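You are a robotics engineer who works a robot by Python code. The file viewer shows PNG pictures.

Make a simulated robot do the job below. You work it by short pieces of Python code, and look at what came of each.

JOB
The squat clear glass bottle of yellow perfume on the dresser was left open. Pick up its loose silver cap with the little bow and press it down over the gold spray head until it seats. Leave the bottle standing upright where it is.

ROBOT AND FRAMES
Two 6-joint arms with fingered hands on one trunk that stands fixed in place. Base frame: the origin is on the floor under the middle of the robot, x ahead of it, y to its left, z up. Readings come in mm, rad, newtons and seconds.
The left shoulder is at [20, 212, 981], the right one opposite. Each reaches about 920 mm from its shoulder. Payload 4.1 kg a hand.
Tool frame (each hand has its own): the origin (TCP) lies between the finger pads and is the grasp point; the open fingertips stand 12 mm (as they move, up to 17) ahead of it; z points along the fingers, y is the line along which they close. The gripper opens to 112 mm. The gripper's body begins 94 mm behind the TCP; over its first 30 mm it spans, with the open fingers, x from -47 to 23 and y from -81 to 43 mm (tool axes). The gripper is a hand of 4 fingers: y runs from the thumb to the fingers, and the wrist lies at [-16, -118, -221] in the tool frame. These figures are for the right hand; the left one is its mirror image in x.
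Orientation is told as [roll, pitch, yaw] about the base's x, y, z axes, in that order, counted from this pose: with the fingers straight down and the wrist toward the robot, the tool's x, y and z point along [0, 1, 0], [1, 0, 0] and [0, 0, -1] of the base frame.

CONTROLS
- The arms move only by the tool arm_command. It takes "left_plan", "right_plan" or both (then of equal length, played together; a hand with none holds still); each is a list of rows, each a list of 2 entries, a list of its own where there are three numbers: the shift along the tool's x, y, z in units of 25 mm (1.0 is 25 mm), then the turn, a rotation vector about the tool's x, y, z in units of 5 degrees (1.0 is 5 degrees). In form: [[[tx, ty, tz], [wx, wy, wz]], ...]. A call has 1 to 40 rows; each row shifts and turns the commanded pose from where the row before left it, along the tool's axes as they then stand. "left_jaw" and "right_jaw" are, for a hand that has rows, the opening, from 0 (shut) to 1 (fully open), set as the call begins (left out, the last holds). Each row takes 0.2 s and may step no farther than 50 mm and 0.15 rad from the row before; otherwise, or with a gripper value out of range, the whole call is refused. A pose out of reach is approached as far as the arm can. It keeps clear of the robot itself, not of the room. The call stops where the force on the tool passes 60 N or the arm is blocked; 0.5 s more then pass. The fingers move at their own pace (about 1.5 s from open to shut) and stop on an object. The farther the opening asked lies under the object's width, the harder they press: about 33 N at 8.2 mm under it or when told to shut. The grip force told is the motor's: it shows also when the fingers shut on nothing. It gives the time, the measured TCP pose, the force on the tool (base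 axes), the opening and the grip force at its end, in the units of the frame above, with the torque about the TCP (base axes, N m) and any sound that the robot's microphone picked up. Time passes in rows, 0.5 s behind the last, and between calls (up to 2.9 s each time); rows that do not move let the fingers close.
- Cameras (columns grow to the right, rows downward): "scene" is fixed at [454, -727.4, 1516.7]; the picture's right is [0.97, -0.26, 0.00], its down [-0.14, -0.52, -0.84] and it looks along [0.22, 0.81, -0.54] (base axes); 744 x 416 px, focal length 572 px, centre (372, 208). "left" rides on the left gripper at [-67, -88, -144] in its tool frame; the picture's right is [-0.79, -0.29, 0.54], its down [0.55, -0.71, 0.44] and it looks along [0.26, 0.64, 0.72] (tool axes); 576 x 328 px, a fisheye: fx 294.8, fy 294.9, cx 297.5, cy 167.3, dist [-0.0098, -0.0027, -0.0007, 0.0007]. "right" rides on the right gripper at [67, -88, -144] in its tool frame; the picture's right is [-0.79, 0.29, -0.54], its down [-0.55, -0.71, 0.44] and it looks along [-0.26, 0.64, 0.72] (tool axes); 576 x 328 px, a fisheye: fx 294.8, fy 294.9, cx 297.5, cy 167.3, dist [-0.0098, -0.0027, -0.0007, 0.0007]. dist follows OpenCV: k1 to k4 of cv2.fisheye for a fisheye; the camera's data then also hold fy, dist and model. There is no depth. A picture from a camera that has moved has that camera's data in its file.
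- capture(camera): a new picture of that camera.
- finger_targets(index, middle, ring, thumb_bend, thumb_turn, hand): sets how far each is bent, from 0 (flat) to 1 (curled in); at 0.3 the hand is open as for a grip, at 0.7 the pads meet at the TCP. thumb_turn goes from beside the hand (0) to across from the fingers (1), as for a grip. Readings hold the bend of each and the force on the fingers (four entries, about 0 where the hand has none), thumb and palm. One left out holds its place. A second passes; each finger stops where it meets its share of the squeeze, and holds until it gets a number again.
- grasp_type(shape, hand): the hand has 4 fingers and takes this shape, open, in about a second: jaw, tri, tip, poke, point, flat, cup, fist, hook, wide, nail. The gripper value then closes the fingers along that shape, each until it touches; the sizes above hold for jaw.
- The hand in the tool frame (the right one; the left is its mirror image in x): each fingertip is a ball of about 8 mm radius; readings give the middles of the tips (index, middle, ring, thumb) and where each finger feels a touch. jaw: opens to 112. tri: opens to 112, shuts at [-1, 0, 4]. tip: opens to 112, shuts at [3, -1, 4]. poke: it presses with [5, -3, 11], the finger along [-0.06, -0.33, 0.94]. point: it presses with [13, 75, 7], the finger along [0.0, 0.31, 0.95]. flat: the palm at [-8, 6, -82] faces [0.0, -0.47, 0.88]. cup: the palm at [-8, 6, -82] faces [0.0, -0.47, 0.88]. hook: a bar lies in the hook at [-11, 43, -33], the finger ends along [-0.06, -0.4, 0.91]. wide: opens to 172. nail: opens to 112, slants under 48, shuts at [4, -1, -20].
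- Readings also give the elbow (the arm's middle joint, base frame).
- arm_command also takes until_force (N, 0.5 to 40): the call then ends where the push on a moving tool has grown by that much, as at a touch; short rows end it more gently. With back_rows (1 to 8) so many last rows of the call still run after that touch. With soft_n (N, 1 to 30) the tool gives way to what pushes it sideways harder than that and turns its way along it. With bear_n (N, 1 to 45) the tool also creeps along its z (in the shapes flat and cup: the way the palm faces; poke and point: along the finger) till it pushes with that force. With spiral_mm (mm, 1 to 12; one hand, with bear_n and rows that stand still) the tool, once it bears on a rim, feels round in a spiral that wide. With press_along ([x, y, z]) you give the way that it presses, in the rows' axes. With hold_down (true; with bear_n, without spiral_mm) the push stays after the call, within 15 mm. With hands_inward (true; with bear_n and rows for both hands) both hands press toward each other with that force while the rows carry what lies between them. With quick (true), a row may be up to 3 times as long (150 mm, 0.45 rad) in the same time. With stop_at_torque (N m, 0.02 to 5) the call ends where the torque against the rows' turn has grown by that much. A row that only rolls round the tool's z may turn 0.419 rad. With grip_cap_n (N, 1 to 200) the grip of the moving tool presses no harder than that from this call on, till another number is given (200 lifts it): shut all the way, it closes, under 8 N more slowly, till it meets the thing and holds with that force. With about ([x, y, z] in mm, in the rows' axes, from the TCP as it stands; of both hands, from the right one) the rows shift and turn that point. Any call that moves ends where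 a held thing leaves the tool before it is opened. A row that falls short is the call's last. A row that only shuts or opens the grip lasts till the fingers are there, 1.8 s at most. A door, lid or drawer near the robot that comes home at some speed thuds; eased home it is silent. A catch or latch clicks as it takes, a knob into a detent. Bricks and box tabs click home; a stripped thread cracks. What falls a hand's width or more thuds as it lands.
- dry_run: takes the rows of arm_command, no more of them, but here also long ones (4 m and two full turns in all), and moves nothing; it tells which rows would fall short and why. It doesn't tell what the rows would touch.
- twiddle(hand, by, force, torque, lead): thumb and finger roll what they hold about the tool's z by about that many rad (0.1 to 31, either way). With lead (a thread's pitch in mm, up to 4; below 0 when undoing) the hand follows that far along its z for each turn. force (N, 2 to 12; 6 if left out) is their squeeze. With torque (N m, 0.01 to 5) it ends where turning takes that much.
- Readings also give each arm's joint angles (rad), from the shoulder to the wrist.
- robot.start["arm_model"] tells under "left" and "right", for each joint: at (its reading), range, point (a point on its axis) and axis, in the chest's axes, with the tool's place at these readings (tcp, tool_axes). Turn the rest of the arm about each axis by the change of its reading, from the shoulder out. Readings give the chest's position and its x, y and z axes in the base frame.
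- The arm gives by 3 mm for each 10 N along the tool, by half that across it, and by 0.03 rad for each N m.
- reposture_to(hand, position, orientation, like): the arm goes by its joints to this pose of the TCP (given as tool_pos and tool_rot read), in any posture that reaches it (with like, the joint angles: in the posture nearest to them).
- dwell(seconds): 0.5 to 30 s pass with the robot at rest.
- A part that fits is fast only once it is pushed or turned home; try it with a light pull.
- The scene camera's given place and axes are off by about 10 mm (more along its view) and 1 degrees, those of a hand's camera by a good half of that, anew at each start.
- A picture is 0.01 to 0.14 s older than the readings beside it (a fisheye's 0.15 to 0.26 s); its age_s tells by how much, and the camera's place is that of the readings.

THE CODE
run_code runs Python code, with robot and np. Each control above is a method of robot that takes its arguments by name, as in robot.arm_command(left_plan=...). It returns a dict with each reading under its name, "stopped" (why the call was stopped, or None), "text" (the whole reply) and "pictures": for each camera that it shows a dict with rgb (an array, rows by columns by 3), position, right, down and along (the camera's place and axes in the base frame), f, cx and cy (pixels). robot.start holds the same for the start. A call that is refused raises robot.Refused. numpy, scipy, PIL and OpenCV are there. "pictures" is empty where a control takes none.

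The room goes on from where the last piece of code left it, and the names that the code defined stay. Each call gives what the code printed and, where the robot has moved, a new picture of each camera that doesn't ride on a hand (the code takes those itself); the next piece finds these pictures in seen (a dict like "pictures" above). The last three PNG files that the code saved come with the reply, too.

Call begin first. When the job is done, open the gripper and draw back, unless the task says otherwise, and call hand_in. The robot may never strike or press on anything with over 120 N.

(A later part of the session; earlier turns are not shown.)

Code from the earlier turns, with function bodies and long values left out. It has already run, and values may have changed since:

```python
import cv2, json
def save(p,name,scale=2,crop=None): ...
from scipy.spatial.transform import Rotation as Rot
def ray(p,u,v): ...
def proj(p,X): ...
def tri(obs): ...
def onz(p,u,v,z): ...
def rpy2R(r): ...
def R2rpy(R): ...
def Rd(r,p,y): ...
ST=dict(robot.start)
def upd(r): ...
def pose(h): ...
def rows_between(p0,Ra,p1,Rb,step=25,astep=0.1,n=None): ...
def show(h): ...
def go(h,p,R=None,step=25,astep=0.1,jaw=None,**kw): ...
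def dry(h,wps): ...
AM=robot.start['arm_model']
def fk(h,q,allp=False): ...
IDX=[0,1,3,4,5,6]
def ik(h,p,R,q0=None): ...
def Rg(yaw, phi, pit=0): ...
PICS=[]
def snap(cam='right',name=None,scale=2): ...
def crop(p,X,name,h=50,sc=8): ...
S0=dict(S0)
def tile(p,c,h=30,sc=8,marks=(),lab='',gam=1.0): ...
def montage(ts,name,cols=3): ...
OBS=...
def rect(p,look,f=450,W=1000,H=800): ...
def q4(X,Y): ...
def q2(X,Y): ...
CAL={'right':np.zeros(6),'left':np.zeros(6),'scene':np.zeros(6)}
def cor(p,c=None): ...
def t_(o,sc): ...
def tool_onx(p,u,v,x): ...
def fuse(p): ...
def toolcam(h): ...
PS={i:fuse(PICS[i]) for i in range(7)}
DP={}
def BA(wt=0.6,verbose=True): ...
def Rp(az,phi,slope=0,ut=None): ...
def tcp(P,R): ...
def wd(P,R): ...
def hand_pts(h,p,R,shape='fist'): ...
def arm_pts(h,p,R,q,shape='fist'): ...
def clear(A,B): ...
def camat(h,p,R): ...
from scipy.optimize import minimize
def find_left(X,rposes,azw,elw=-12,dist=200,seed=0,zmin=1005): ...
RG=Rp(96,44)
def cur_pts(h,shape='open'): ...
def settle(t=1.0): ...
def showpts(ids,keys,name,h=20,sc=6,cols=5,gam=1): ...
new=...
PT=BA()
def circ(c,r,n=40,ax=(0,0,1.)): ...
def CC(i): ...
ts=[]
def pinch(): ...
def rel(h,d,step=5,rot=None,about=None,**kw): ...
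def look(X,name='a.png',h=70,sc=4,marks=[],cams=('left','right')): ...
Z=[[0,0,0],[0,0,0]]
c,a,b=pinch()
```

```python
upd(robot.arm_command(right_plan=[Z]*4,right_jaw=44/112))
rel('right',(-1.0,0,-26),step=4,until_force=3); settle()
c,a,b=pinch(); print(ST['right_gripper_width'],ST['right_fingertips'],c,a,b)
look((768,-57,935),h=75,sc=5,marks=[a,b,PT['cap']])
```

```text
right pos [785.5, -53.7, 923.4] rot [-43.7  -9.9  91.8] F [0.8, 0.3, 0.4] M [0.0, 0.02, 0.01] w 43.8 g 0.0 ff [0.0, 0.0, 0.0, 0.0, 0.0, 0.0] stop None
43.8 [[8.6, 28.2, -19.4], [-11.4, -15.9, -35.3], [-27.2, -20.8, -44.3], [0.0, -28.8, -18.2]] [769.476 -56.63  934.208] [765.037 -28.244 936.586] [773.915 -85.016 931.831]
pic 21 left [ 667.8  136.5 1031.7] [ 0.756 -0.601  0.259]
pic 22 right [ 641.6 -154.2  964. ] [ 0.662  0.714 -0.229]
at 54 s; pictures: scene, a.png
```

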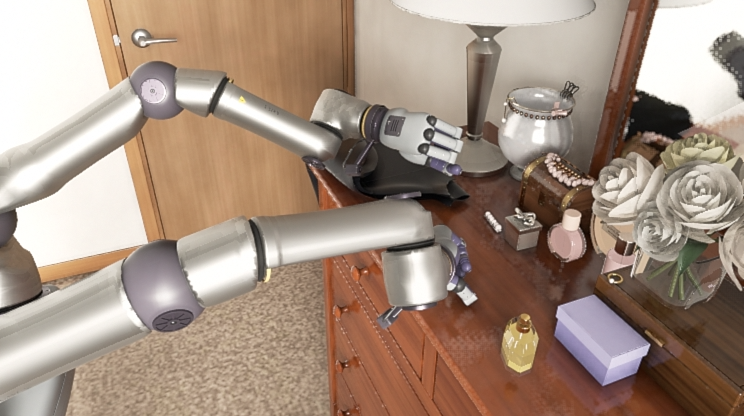

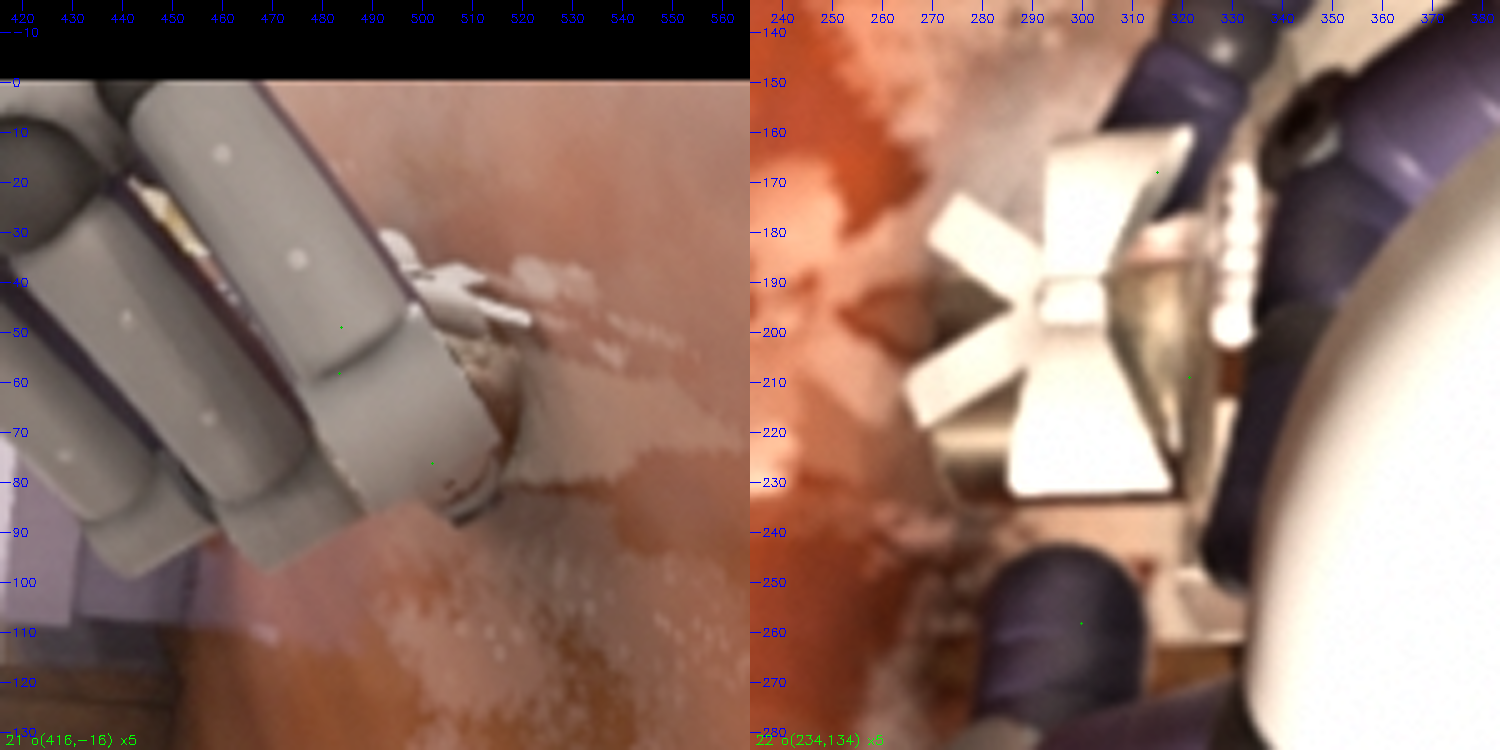

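```python
REF=PICS[22]
r=upd(robot.arm_command(right_plan=[Z]*12,right_jaw=0.0,grip_cap_n=6)); print(r['text']); settle()
c,a,b=pinch(); print(ST['right_gripper_width'],ST['right_fingertips'],c,a,b); show('right')
look((768,-57,935),h=75,sc=5,marks=[a,b,PT['cap']])
```

```text
time_s: 57.3
left_tool_pos: [824.5, 59.3, 1075.5]
left_tool_rot: [1.143, -0.513, -1.582]
left_contact_force: [0.8, 0.5, 0.4]
left_mean force: [0.01, -0.2, -0.04]
left_moment: [0.01, 0.0, 0.03]
left_gripper_width: 0.0
left_grip_force: 0.1
left_shape: fist
left_bend: [0.99, 1.0, 1.0, 0.86, 0.82]
left_finger forces: [0.0, 0.0, 0.0, 0.0, 0.0, 0.0]
left_fingertips: [[-5.1, -20.9, -47.9], [11.0, -24.5, -50.3], [27.3, -27.7, -55.4], [-24.0, 19.6, -21.7]]
left_joint angles: [-0.098, 0.948, 0.0, 1.168, -1.232, -0.667, -0.192]
left_elbow: [342.1, 248.6, 1168.3]
right_tool_pos: [785.4, -54.0, 923.9]
right_tool_rot: [-0.763, -0.172, 1.603]
right_contact_force: [1.1, -0.4, 0.2]
right_mean force: [-0.16, -0.26, 0.55]
right_moment: [0.0, -0.01, 0.0]
right_gripper_width: 22.9
right_grip_force: 5.7
right_shape: nail
right_bend: [0.73, 1.0, 1.0, 0.5, 1.0]
right_finger forces: [6.6, 0.1, 0.0, 0.1, 6.8, 0.1]
right_fingertips: [[7.4, 18.4, -19.4], [-10.9, -21.1, -54.0], [-27.5, -24.6, -62.7], [0.5, -21.4, -20.2]]
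right_touch: [[7.3, 12.7, -18.8], -, -, [6.1, -14.2, -14.4]]
right_joint angles: [-0.141, 1.122, 0.0, 0.607, 0.634, 0.805, -2.086]
right_elbow: [367.7, -209.5, 1120.5]
right joints allow a turn about the tool's z of: [0.698, -0.175]
chest position: [0.0, 0.9, 980.4]
chest axes: [[1.0, 0.0, 0.0], [0.0, 1.0, 0.0], [0.0, 0.0, 1.0]]
22.9 [[7.4, 18.4, -19.4], [-10.9, -21.1, -54.0], [-27.5, -24.6, -62.7], [0.5, -21.4, -20.2]] [768.981 -57.991 935.053] [766.119 -38.009 935.825] [771.843 -77.973 934.281]
right pos [785.4, -54.0, 923.9] rot [-43.7  -9.9  91.8] F [0.1, 0.2, 0.9] M [-0.04, 0.03, 0.0] w 22.9 g 6.3 ff [6.6, 0.0, 0.0, 0.0, 6.8, 0.1] stop None
pic 23 left [ 667.8  136.5 1031.7] [ 0.756 -0.601  0.259]
pic 24 right [ 641.5 -154.2  964.2] [ 0.662  0.714 -0.23 ]
at 58 s; pictures: scene, a.png
```

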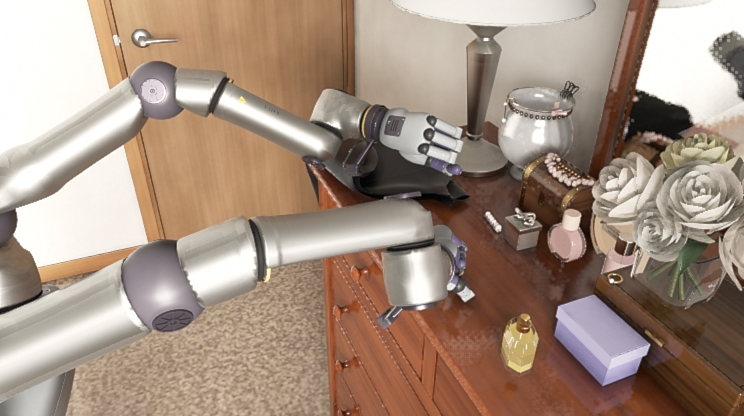

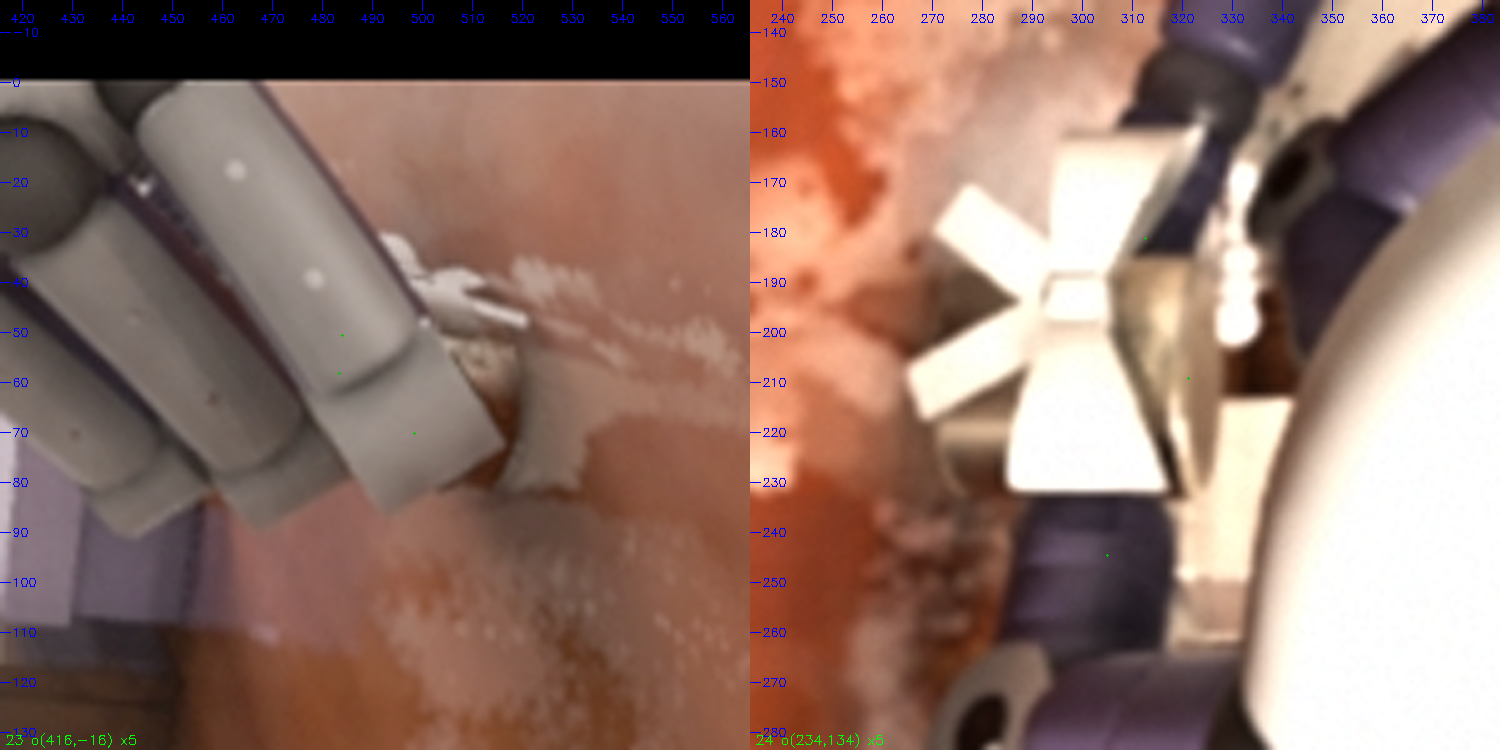

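```python
r=rel('right',(-3,0,30),step=6); settle()
print(ST['right_touch'],ST['right_fingertips'])
p1=snap('right'); settle(4); p2=snap('right'); print(ST['right_touch'],ST['right_fingertips']); show('right')
montage([tile(p,(298,200),50,5,gam=1.3) for p in [REF,p1,p2]],'a.png')
pl=snap('left','left.png')
```

```text
right pos [780.9, -55.0, 952.7] rot [-43.7  -9.9  91.8] F [0.1, -0.6, -0.1] M [0.0, 0.0, -0.03] w 22.9 g 5.4 ff [6.2, 0.0, 0.1, 0.0, 6.3, 0.1] stop None
[[6.6, 13.4, -19.3], None, None, [6.0, -14.5, -14.1]] [[7.4, 18.4, -19.4], [-10.9, -21.1, -54.0], [-27.5, -24.6, -62.7], [0.5, -21.4, -20.2]]
pic 25 right [ 637.5 -155.1  994. ] [ 0.661  0.714 -0.23 ]
pic 26 right [ 637.5 -155.1  994. ] [ 0.661  0.714 -0.23 ]
[[6.9, 13.1, -18.9], None, None, [5.4, -14.3, -13.9]] [[7.4, 18.4, -19.4], [-10.9, -19.8, -55.0], [-27.5, -24.6, -62.7], [-0.4, -21.7, -20.0]]
right pos [782.0, -54.9, 953.2] rot [-43.7  -9.9  91.8] F [-0.1, 0.8, -0.2] M [0.03, 0.04, -0.01] w 22.8 g 6.1 ff [6.5, 0.0, 0.0, 0.0, 6.6, 0.1] stop None
pic 27 left [ 667.8  136.5 1031.7] [ 0.756 -0.601  0.259]
at 65 s; pictures: scene, a.png, left.png
```

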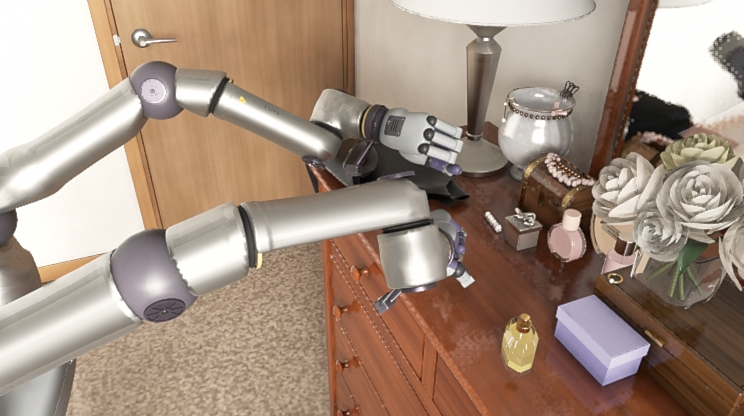

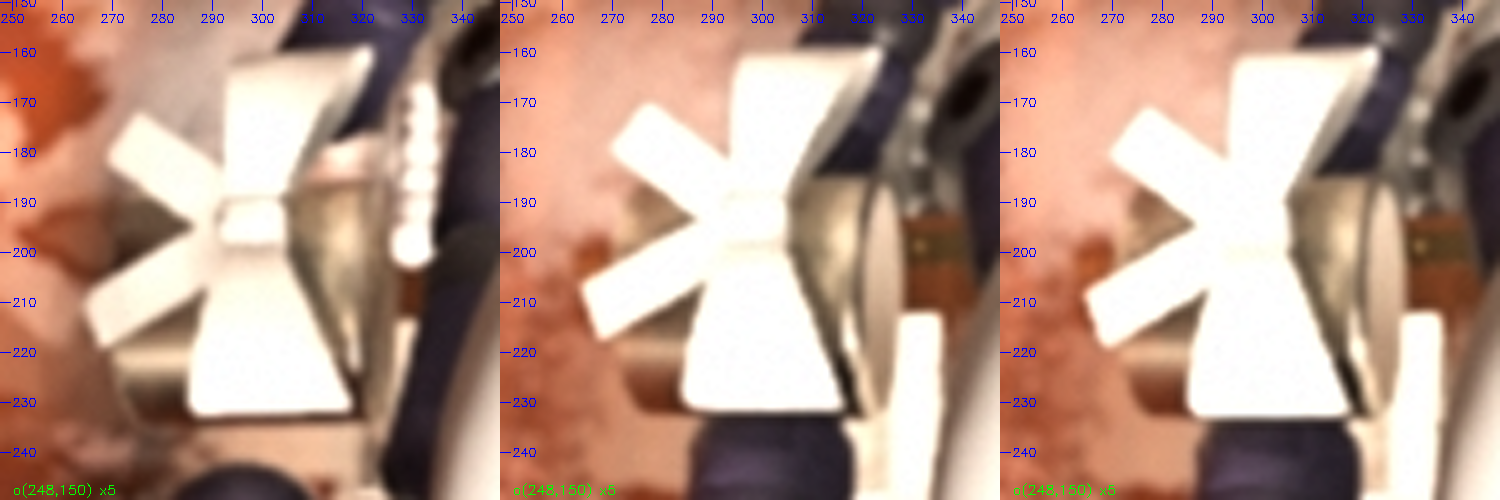

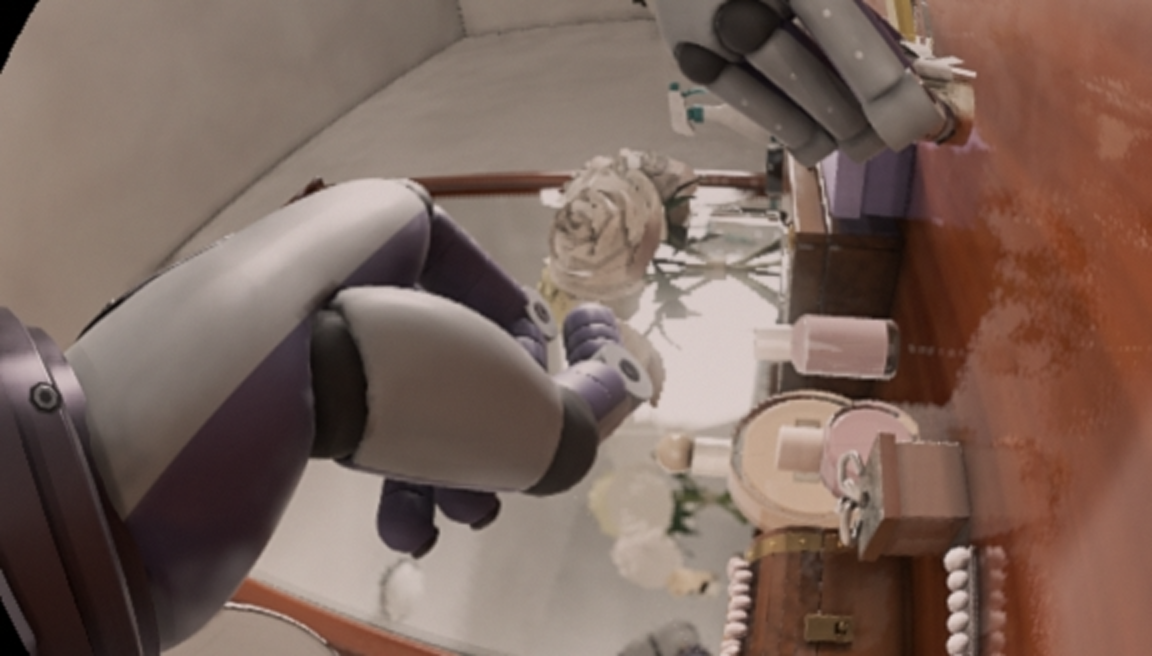

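```python
RB=Rp(65,44)
W=[(tcp((760,-85,1010),Rp(88,44)),Rp(88,44)),(tcp((770,-140,1042),Rp(76,44)),Rp(76,44)),(tcp((795,-232,1036),RB),RB)]
dry('right',W)
for T,R in W: go('right',T,R,step=10,astep=.04)
settle(); print(ST['right_touch'],pinch(),ST['right_joint angles'])
p3=snap('right','right.png')
montage([tile(p,(298,200),50,5,gam=1.3) for p in [REF,p2,p3]],'a.png')
```

```text
every row is in reach
right fingertips at the last pose, as now bent (base frame): [[802.0, -214.0, 1036.0], [771.0, -247.0, 1069.0], [773.0, -256.0, 1085.0], [787.0, -251.0, 1036.0]]
right pos [778.2, -85.1, 999.0] rot [-43.6 -10.1  83.8] F [-0.6, 1.0, -0.4] M [0.0, -0.03, 0.01] w 22.8 g 6.3 ff [6.4, 0.0, 0.0, 0.1, 6.5, 0.1] stop None
right pos [786.7, -142.5, 1031.3] rot [-43.7  -9.7  71.2] F [0.2, 0.5, -0.5] M [-0.01, -0.05, 0.03] w 22.8 g 5.8 ff [6.2, 0.0, 0.1, 0.0, 6.4, 0.0] stop None
right pos [812.2, -238.0, 1024.6] rot [-43.7  -9.6  60.2] F [-0.2, -0.2, -0.1] M [0.0, -0.01, 0.02] w 22.8 g 6.3 ff [6.2, 0.0, 0.0, 0.0, 6.2, 0.0] stop None
[[5.8, 12.6, -17.6], None, None, [5.2, -14.0, -14.7]] (array([ 796.386, -233.076, 1036.346]), array([ 804.204, -214.21 , 1036.822]), array([ 788.567, -251.943, 1035.869])) [-0.087, 0.887, 0.0, 0.771, 0.147, 0.503, -1.45]
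pic 28 right [ 634.9 -247.5 1066.9] [ 0.938  0.259 -0.231]
at 72 s; pictures: scene, right.png, a.png
```

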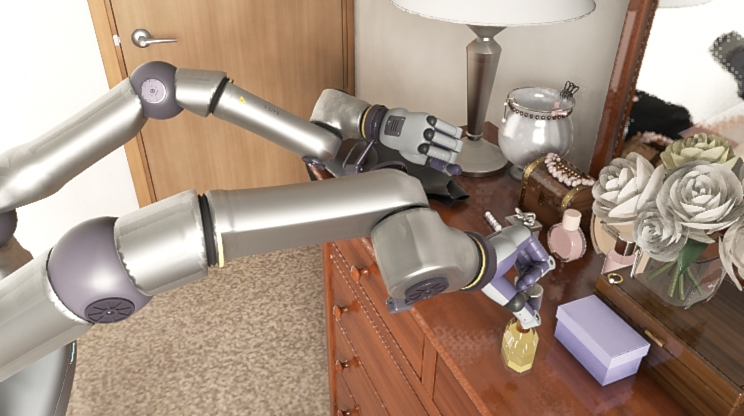

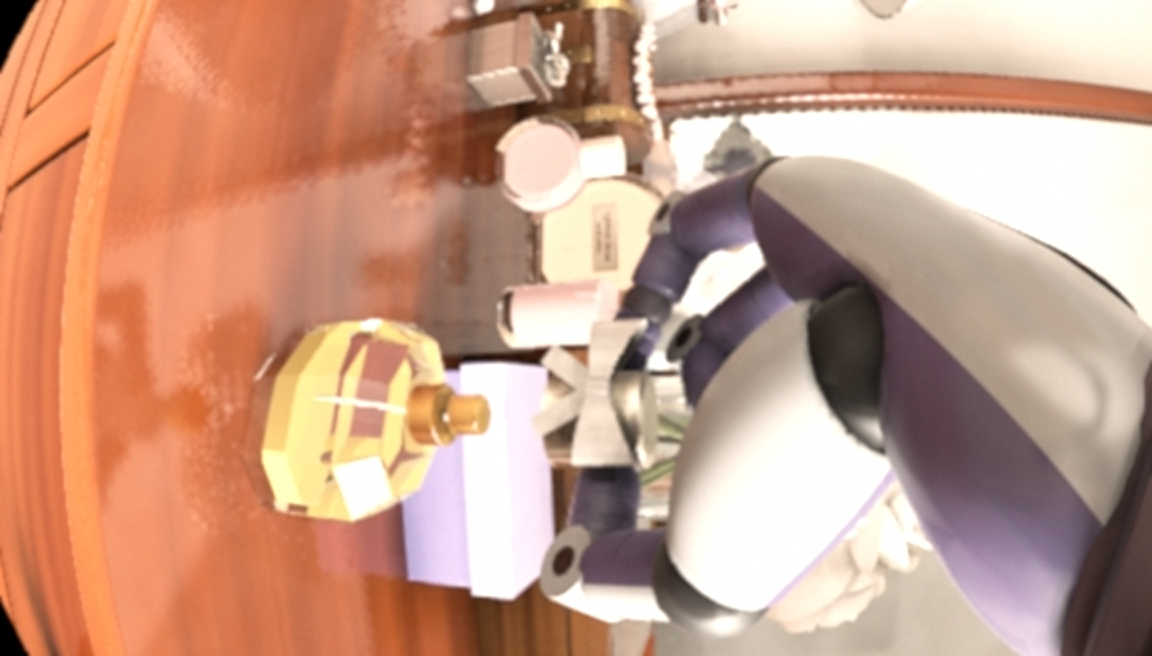

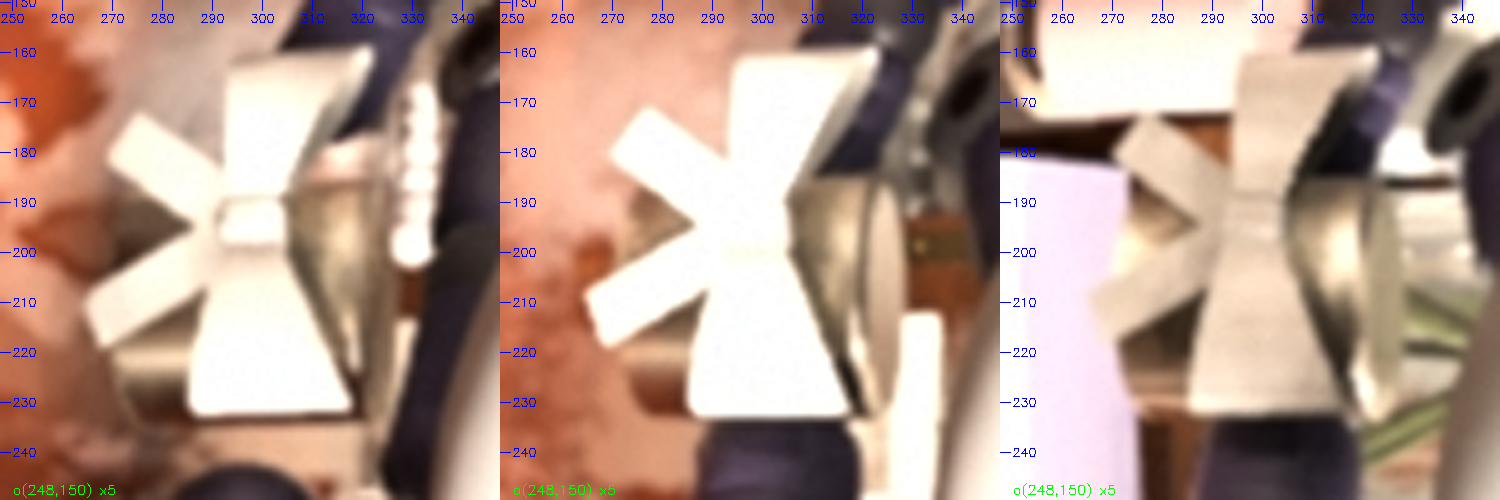

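```python
def find_left(X,rposes,azw,elw=-8,dist=200,seed=0,zmin=965,xmax=850,cmin=40):
    RBs=[]
    for p,R in rposes:
        q,e=ik('right',p,R); RBs.append(arm_pts('right',p,R,q,'open'))
    RBs=(np.vstack([a for a,b in RBs]),np.concatenate([b for a,b in RBs]))
    q0=np.array(ST['left_joint angles']); rg=np.array(AM['left']['range'])
    def cost(x,rep=False):
        q=q0.copy(); q[IDX]=x; p,R=fk('left',q); c=camat('left',p,R); d=X-c['position']; D=np.linalg.norm(d)
        u,v=proj(c,X); az=np.degrees(np.arctan2(d[1],d[0])); el=np.degrees(np.arcsin(d[2]/D))
        A=arm_pts('left',p,R,q); cl=clear(A,RBs)
        room=min(max(a[2]-r-zmin-np.clip(a[1]+r-110,0,40),600-a[0]-r) for a,r in zip(*A)); xm=(A[0][:,0]+A[1]).max()
        h=lambda z:max(z,0)**2
        J=h((D-dist)/25)+((az-azw)/8)**2+((el-elw)/6)**2+h((365-u)/5)+h((u-500)/5)+h((60-v)/5)+h((v-270)/5)+h((cmin-cl)/3)+h(-room/3)+h((xm-xmax)/5)+h((.55-q[3])*20)+h((.35+q[5])*20)+.5*np.sum((q-q0)**2)
        if rep: print('J%.1f D%d az%d el%d uv(%d,%d) clear%d room%d xmax%d'%(J,D,az,el,u,v,cl,room,xm),q,p,np.degrees(R2rpy(R)),c['position']); return p,R,q
        return J
    rng=np.random.default_rng(seed); res=[]
    for k in range(3):
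        s=minimize(cost,q0[IDX]+rng.normal(0,.15,6),method='L-BFGS-B',bounds=[(a+.15,b-.15) for a,b in rg[IDX]],options=dict(maxiter=100)); res.append((s.fun,s.x))
    res.sort(key=lambda a:a[0])
    return [cost(x,True) for f,x in res]
LP2=find_left(np.array([796,-232,995.]),[(tcp((796,-232,990),RB),RB),(tcp((796,-232,1045),RB),RB)],-78,-3)
print('flowers',tri([(cor(S0),632,188),(cor(PS[13]),*q2(722,338)),(cor(PS[15]),*q2(605,225))]))
pL2,RL2,qL2=LP2[0]; dry('left',[(pL2,RL2)])
```

```text
J2.6 D222 az-68 el-2 uv(500,59) clear39 room0 xmax820 [-0.292  1.38   0.     0.55  -1.082 -0.924 -0.386] [ 814.96  -120.958 1137.504] [  99.78   -31.578 -119.775] [ 714.671  -24.93  1005.131]
J2.6 D222 az-68 el-2 uv(500,59) clear39 room0 xmax820 [-0.292  1.38   0.     0.55  -1.082 -0.924 -0.386] [ 814.96  -120.958 1137.504] [  99.78   -31.578 -119.775] [ 714.671  -24.93  1005.132]
J2.6 D222 az-68 el-2 uv(500,59) clear39 room0 xmax820 [-0.292  1.38   0.     0.55  -1.082 -0.924 -0.386] [ 814.96  -120.958 1137.504] [  99.78   -31.578 -119.775] [ 714.671  -24.93  1005.131]
flowers (array([ 943.14 , -187.297, 1142.448]), [3.0, 1.5, 2.7])
every row is in reach
left fingertips at the last pose, as now bent (base frame): [[781.0, -88.0, 1114.0], [782.0, -77.0, 1126.0], [780.0, -64.0, 1137.0], [784.0, -140.0, 1124.0]]
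at 72 s; pictures: scene
```

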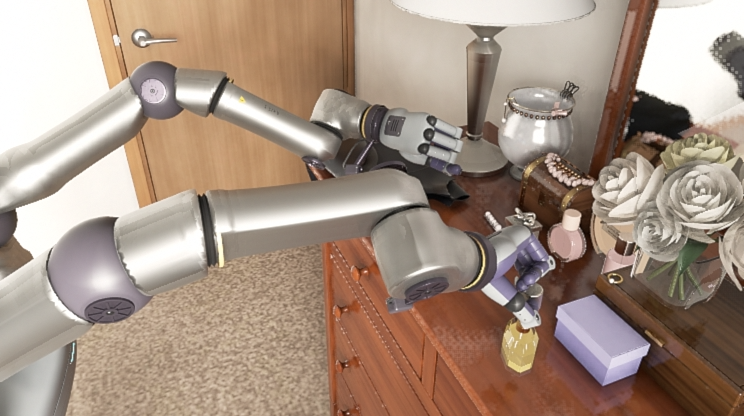

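```python
pL2=pL2+np.array([0,20,4])
p0,Ra=pose('left'); q=np.array(ST['left_joint angles']); mn=1e9
for s in np.linspace(0,1,6):
    Rs=Ra@Rot.from_rotvec(s*Rot.from_matrix(Ra.T@RL2).as_rotvec()).as_matrix(); pp=p0+(pL2-p0)*s
    q,e=ik('left',pp,Rs,q); A=arm_pts('left',pp,Rs,q); c=clear(A,cur_pts('right')); mn=min(mn,c); print(round(c),e.round(1),'wrist',A[0][7].round(),'cam',A[0][8].round(),'elbow',A[0][11].round())
if mn>45:
    go('left',pL2,RL2,step=12,astep=.05); settle(); show('right')
    ids=look((796,-232,1005),h=60,sc=6,marks=[PT['spray']]); save(PICS[ids[0]],'left.png')
```

```text
182 0.0 wrist [ 632.  216. 1110.] cam [ 667.  137. 1031.] elbow [ 342.  247. 1168.]
158 0.0 wrist [ 634.  193. 1099.] cam [ 673.  109. 1027.] elbow [ 346.  231. 1163.]
132 0.0 wrist [ 639.  168. 1089.] cam [ 681.   80. 1023.] elbow [ 352.  213. 1152.]
107 0.0 wrist [ 646.  142. 1079.] cam [ 691.   51. 1020.] elbow [ 359.  193. 1136.]
83 0.0 wrist [ 656.  114. 1069.] cam [ 702.   20. 1019.] elbow [ 367.  171. 1112.]
63 0.0 wrist [ 668.   86. 1061.] cam [ 715.  -12. 1018.] elbow [ 376.  141. 1070.]
left pos [814.7, -102.7, 1140.4] rot [  99.7  -31.7 -120.1] F [0.9, -0.3, -0.3] M [-0.02, -0.03, -0.02] w 0.0 g 0.1 ff [0.1, 0.0, 0.1, 0.1, 0.1, 0.1] stop None
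right pos [812.3, -238.0, 1024.9] rot [-43.8  -9.6  60.2] F [0.8, 0.1, 0.7] M [0.0, -0.02, -0.02] w 22.8 g 5.7 ff [6.2, 0.0, 0.1, 0.0, 6.3, 0.0] stop None
pic 29 left [ 716.7  -13.9 1018.3] [ 0.402 -0.636  0.659]
pic 30 right [ 635.  -247.4 1066.8] [ 0.938  0.259 -0.231]
at 76 s; pictures: scene, a.png, left.png
```

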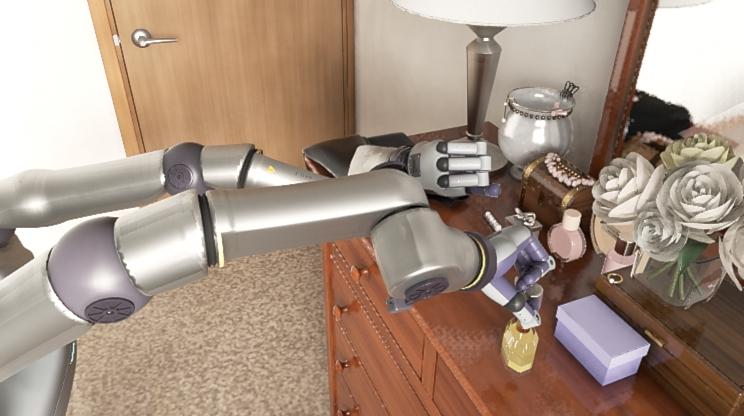

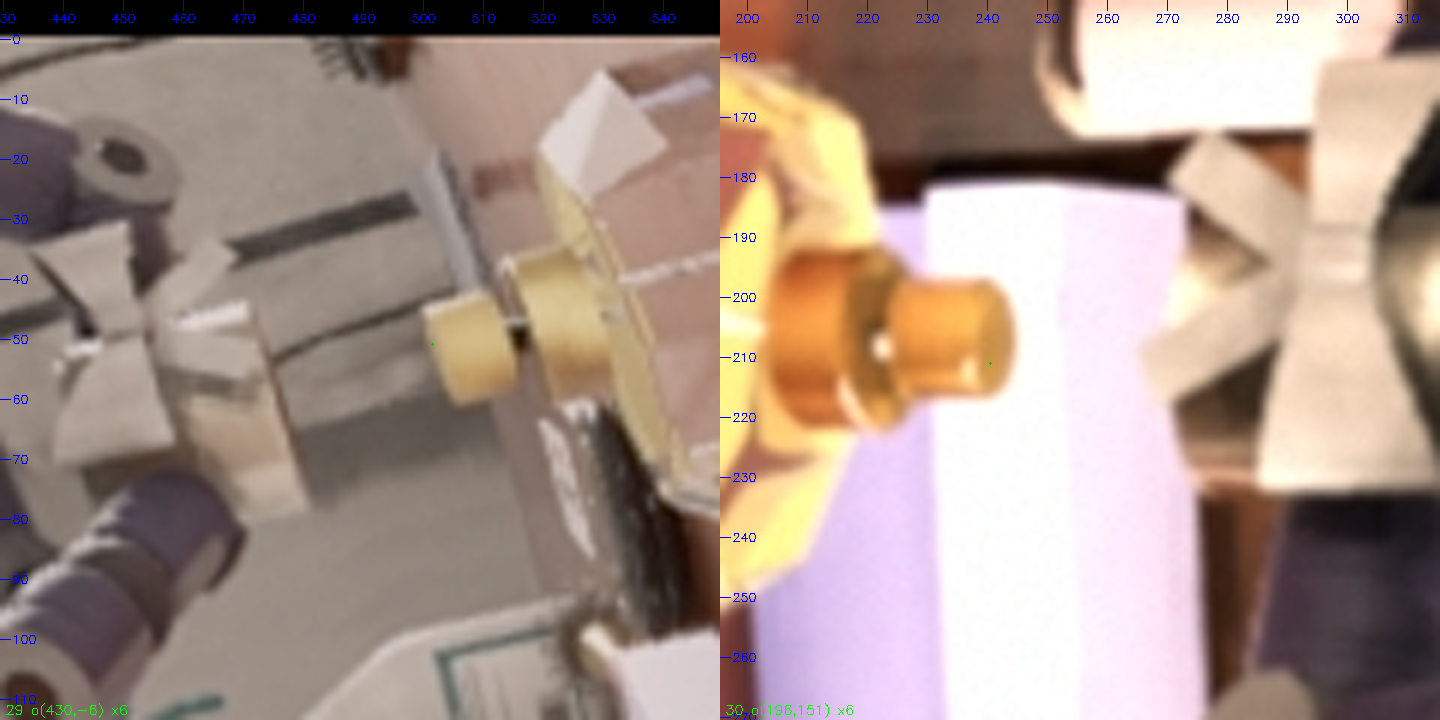

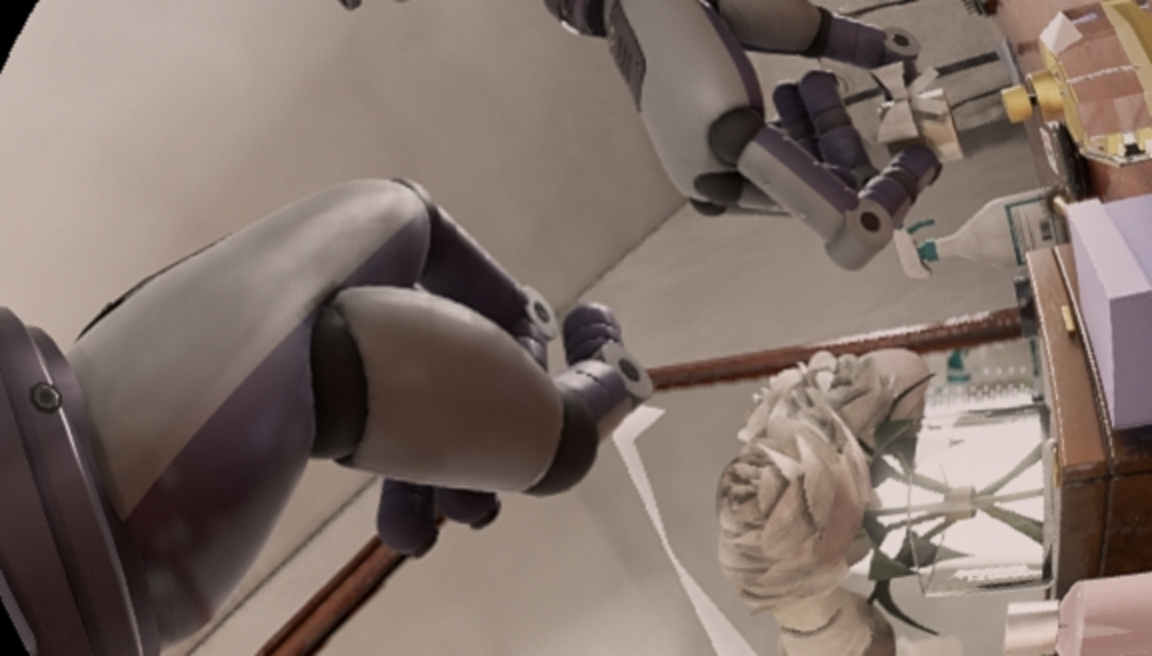

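```python
SP=np.array([795.8,-231.9,995.])
def upview(i,X=None,hw=28,zr=(965,1050),sc=10,gam=None,grid=True):
    X=SP if X is None else X
    c=cor(PS[i]); f=(X-c['position']); f[2]=0; f/=np.linalg.norm(f); rt=np.cross(f,[0,0,1.])
    s=(np.arange(2*hw*sc)+.5)/sc-hw; z=zr[1]-(np.arange((zr[1]-zr[0])*sc)+.5)/sc
    P=np.array([X[0],X[1],0])+s[None,:,None]*rt+z[:,None,None]*np.array([0,0,1.]); d=P-c['position']
    a,b,w=d@c['right'],d@c['down'],d@c['along']
    if c.get('model')=='fisheye':
        r=np.hypot(a,b); th=np.arctan2(r,w); k=c['dist']; td=th*(1+k[0]*th**2+k[1]*th**4+k[2]*th**6+k[3]*th**8)
        mx=c['cx']+c['f']*td*a/r; my=c['cy']+c['fy']*td*b/r
    else: mx=c['cx']+c['f']*a/w; my=c['cy']+c['f']*b/w
    im=cv2.remap(c['rgb'].astype(np.float32),mx.astype(np.float32),my.astype(np.float32),cv2.INTER_CUBIC).clip(0,255)
    if gam is None: gam=.8 if c['cam']=='left' else 1.2
    im=(255*(im/255)**gam).astype(np.uint8)
    if grid:
        for x in range(-25,26,5):
            X_=int((x+hw)*sc); cv2.line(im,(X_,0),(X_,10),(0,0,255),1); cv2.putText(im,str(x),(X_-8,22),0,.4,(0,0,255),1)
            cv2.line(im,(X_,im.shape[0]-10),(X_,im.shape[0]),(0,0,255),1)
        for zz in range(zr[0],zr[1],5):
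            Y=int((zr[1]-zz)*sc); cv2.line(im,(0,Y),(10,Y),(0,0,255),1); cv2.putText(im,str(zz),(12,Y+4),0,.4,(0,0,255),1)
    print(i,c['cam'],'right dir',rt)
    return im
def avgsnap(cam,n=4):
    ps=[robot.capture(camera=cam)['pictures'][cam] for k in range(n)]
    p=dict(ps[-1]); p['rgb']=np.mean([q['rgb'] for q in ps],0).round().astype(np.uint8); p['cam']=cam
    if cam!='scene': p['tp'],p['tR']=pose(cam)
    PICS.append(p); i=len(PICS)-1; PS[i]=fuse(p); return i
def two(name='a.png',**kw):
    ids=[avgsnap('left'),avgsnap('right')]
    montage([upview(i,**kw) for i in ids],name,2); return ids
ids=two()
```

```text
31 left right dir [-0.942 -0.336  0.   ]
32 right right dir [ 0.101 -0.995  0.   ]
at 76 s; pictures: a.png
```

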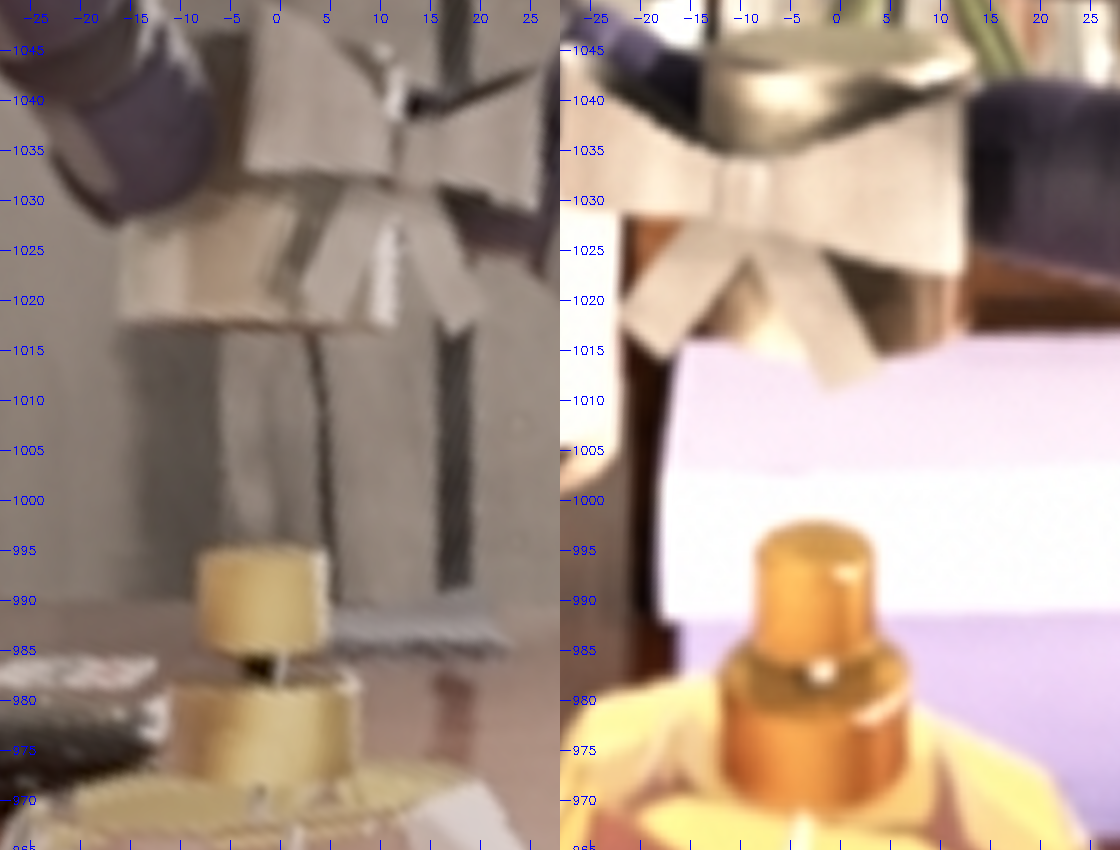

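```python
p,R=pose('right'); CB=R.T@(np.array([796.5,-231.5,1017.5])-p); print(CB)
rel('right',(-1.1,1.65,-18.5),step=4,rot=(-1.3,1.0,0),about=CB,until_force=3); settle()
ids=two(zr=(965,1035),sc=12)
```

```text
[17.015 -3.429 -6.736]
right pos [810.8, -236.0, 1007.6] rot [-43.6  -8.   60.2] F [1.5, -0.9, 0.3] M [-0.02, 0.01, 0.02] w 22.8 g 6.4 ff [6.1, 0.0, 0.0, 0.1, 6.3, 0.0] stop None
33 left right dir [-0.942 -0.336  0.   ]
34 right right dir [ 0.088 -0.996  0.   ]
at 79 s; pictures: scene, a.png
```

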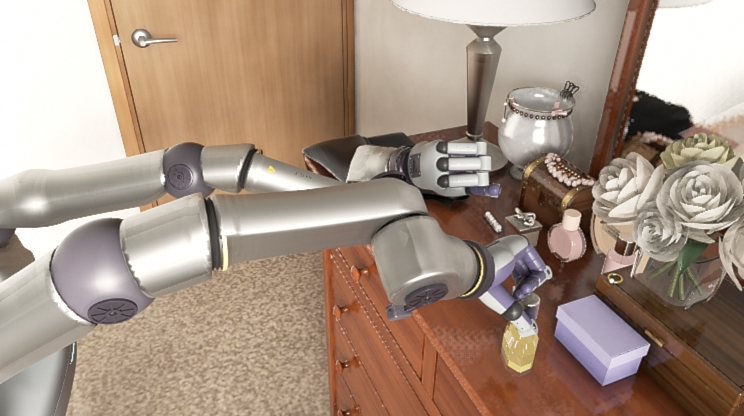

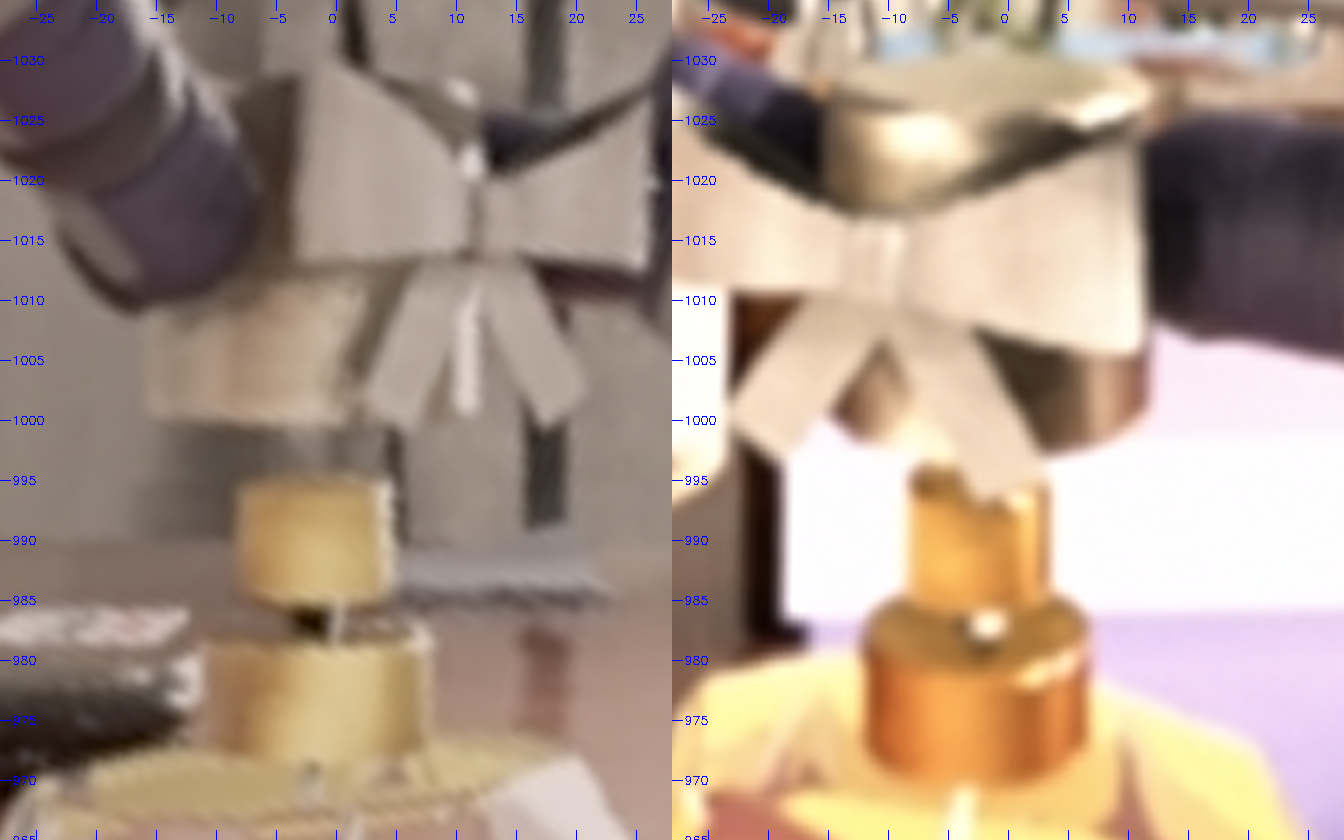

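```python
rel('right',(-.6,1.0,-3),step=3,until_force=2)
rel('right',(0,0,-12),step=3,until_force=2); settle()
ids=two(zr=(960,1020),sc=12); print(ST['right_touch'],ST['right_mean force'])
```

```text
right pos [809.2, -235.3, 1005.5] rot [-43.7  -8.   60.3] F [-0.4, 0.1, 0.3] M [-0.03, -0.02, -0.02] w 22.8 g 6.0 ff [6.1, 0.0, 0.0, 0.0, 6.2, 0.1] stop None
right pos [810.9, -235.4, 990.9] rot [-43.7  -8.   60. ] F [0.2, 0.2, 0.0] M [-0.03, 0.02, -0.01] w 22.8 g 6.1 ff [6.3, 0.0, 0.1, 0.0, 6.5, 0.1] stop None
35 left right dir [-0.942 -0.336  0.   ]
36 right right dir [ 0.08  -0.997  0.   ]
[[6.0, 12.8, -18.5], None, None, [5.9, -14.1, -15.4]] [0.08, 0.03, 0.21]
at 82 s; pictures: scene, a.png
```

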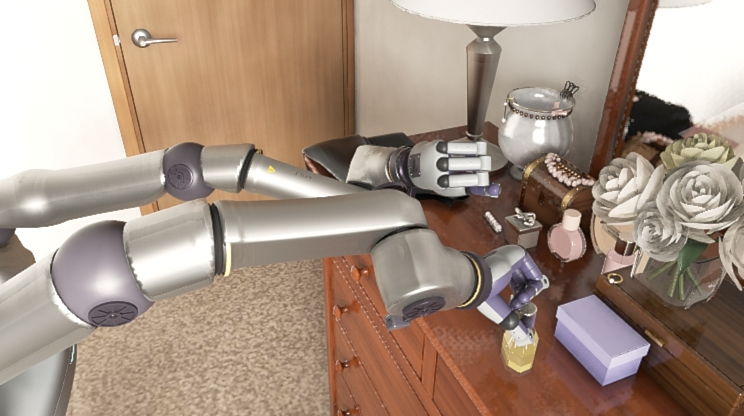

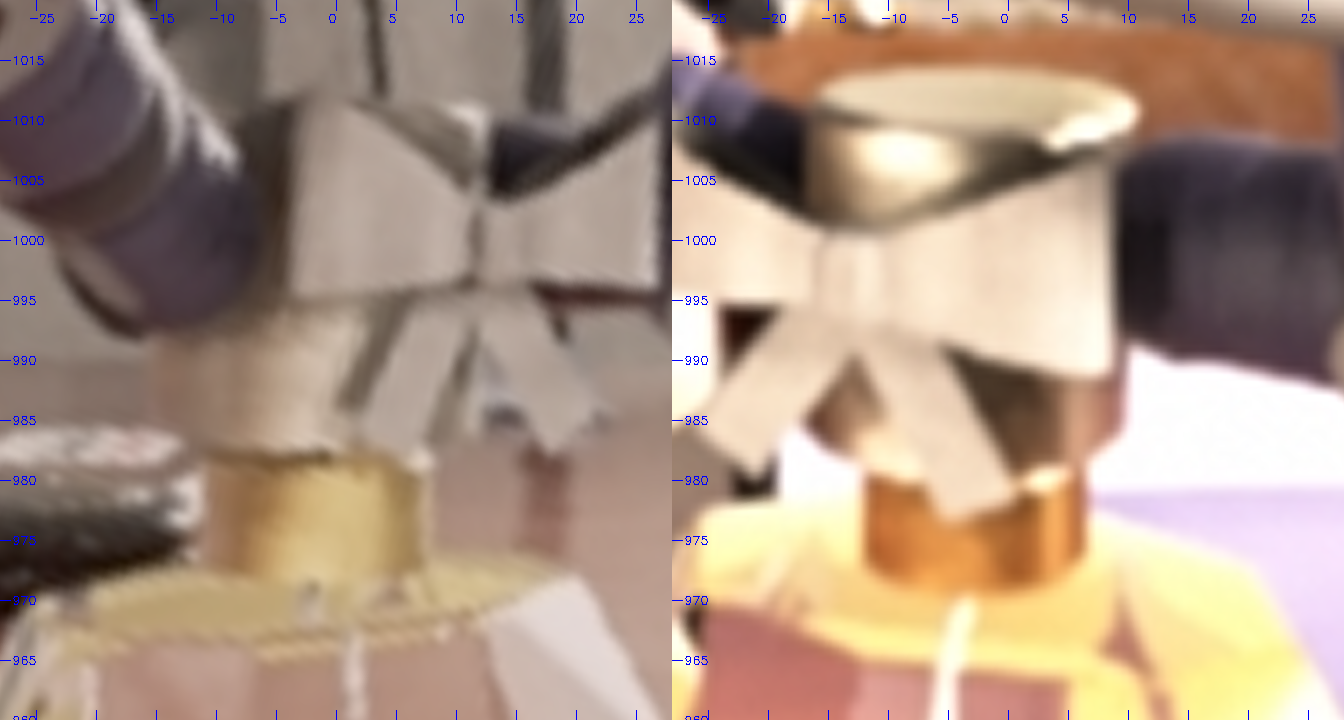

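```python
rel('right',(0.35,-0.6,0),step=3); settle()
ids=two(zr=(960,1020),sc=12); show('right')
```

```text
right pos [809.6, -236.2, 993.1] rot [-43.6  -8.   60.2] F [0.7, 0.1, -0.1] M [0.0, -0.06, -0.03] w 22.8 g 5.7 ff [6.2, 0.0, 0.0, 0.1, 6.4, 0.0] stop None
37 left right dir [-0.942 -0.336  0.   ]
38 right right dir [ 0.085 -0.996  0.   ]
right pos [809.6, -236.1, 993.0] rot [-43.6  -8.   60.2] F [-0.7, 0.4, 0.0] M [0.01, 0.0, -0.02] w 22.8 g 6.3 ff [6.3, 0.0, 0.0, 0.1, 6.5, 0.0] stop None
at 83 s; pictures: scene, a.png
```

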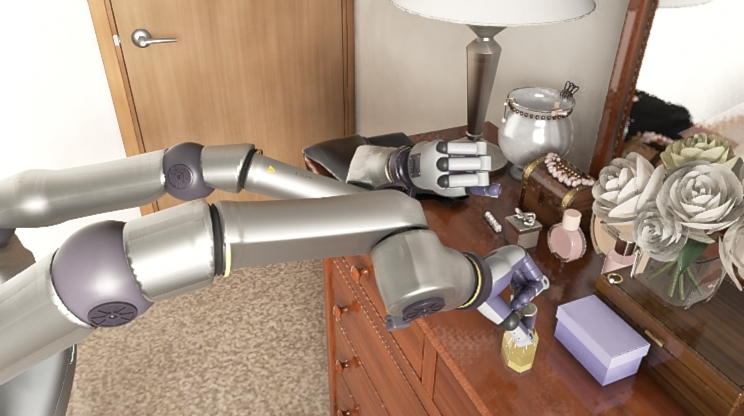

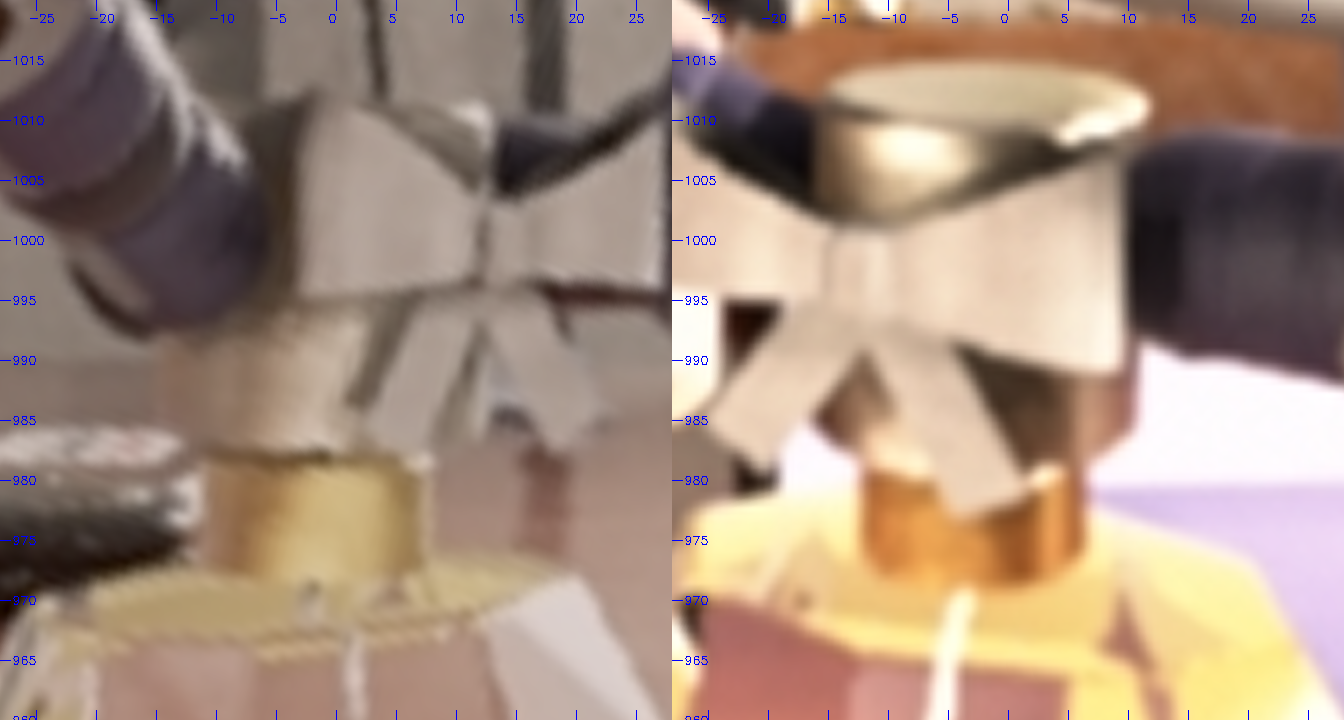

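```python
rel('right',(0.7,0.06,0),step=3)
r=rel('right',(0,0,-5),step=1,until_force=2); settle()
ids=two(zr=(960,1020),sc=12); print(ST['right_touch'],ST['right_mean force']); print([l for l in r['text'].split('\n') if 'sound' in l or 'click' in l or 'stop' in l])
```

```text
right pos [811.4, -234.4, 991.6] rot [-43.6  -7.8  60.2] F [0.2, -0.3, 0.3] M [-0.01, 0.0, 0.0] w 22.8 g 5.6 ff [6.3, 0.1, 0.0, 0.1, 6.4, 0.1] stop None
right pos [811.0, -236.6, 989.9] rot [-43.6  -7.8  60.2] F [-0.5, -0.6, 0.1] M [-0.03, 0.0, -0.01] w 22.8 g 6.1 ff [6.6, 0.1, 0.1, 0.1, 6.9, 0.0] stop stopped in row 5 (right hand): the force on the tool changed by as much as was asked; the commanded pose now lies on the row's line, as far along as the tool got
39 left right dir [-0.942 -0.336  0.   ]
40 right right dir [ 0.084 -0.996  0.   ]
[[6.3, 13.2, -18.0], None, None, [5.1, -13.6, -14.3]] [0.16, 0.16, 0.03]
["stopped in row 5 (right hand): the force on the tool changed by as much as was asked; the commanded pose now lies on the row's line, as far along as the tool got"]
at 86 s; pictures: scene, a.png
```

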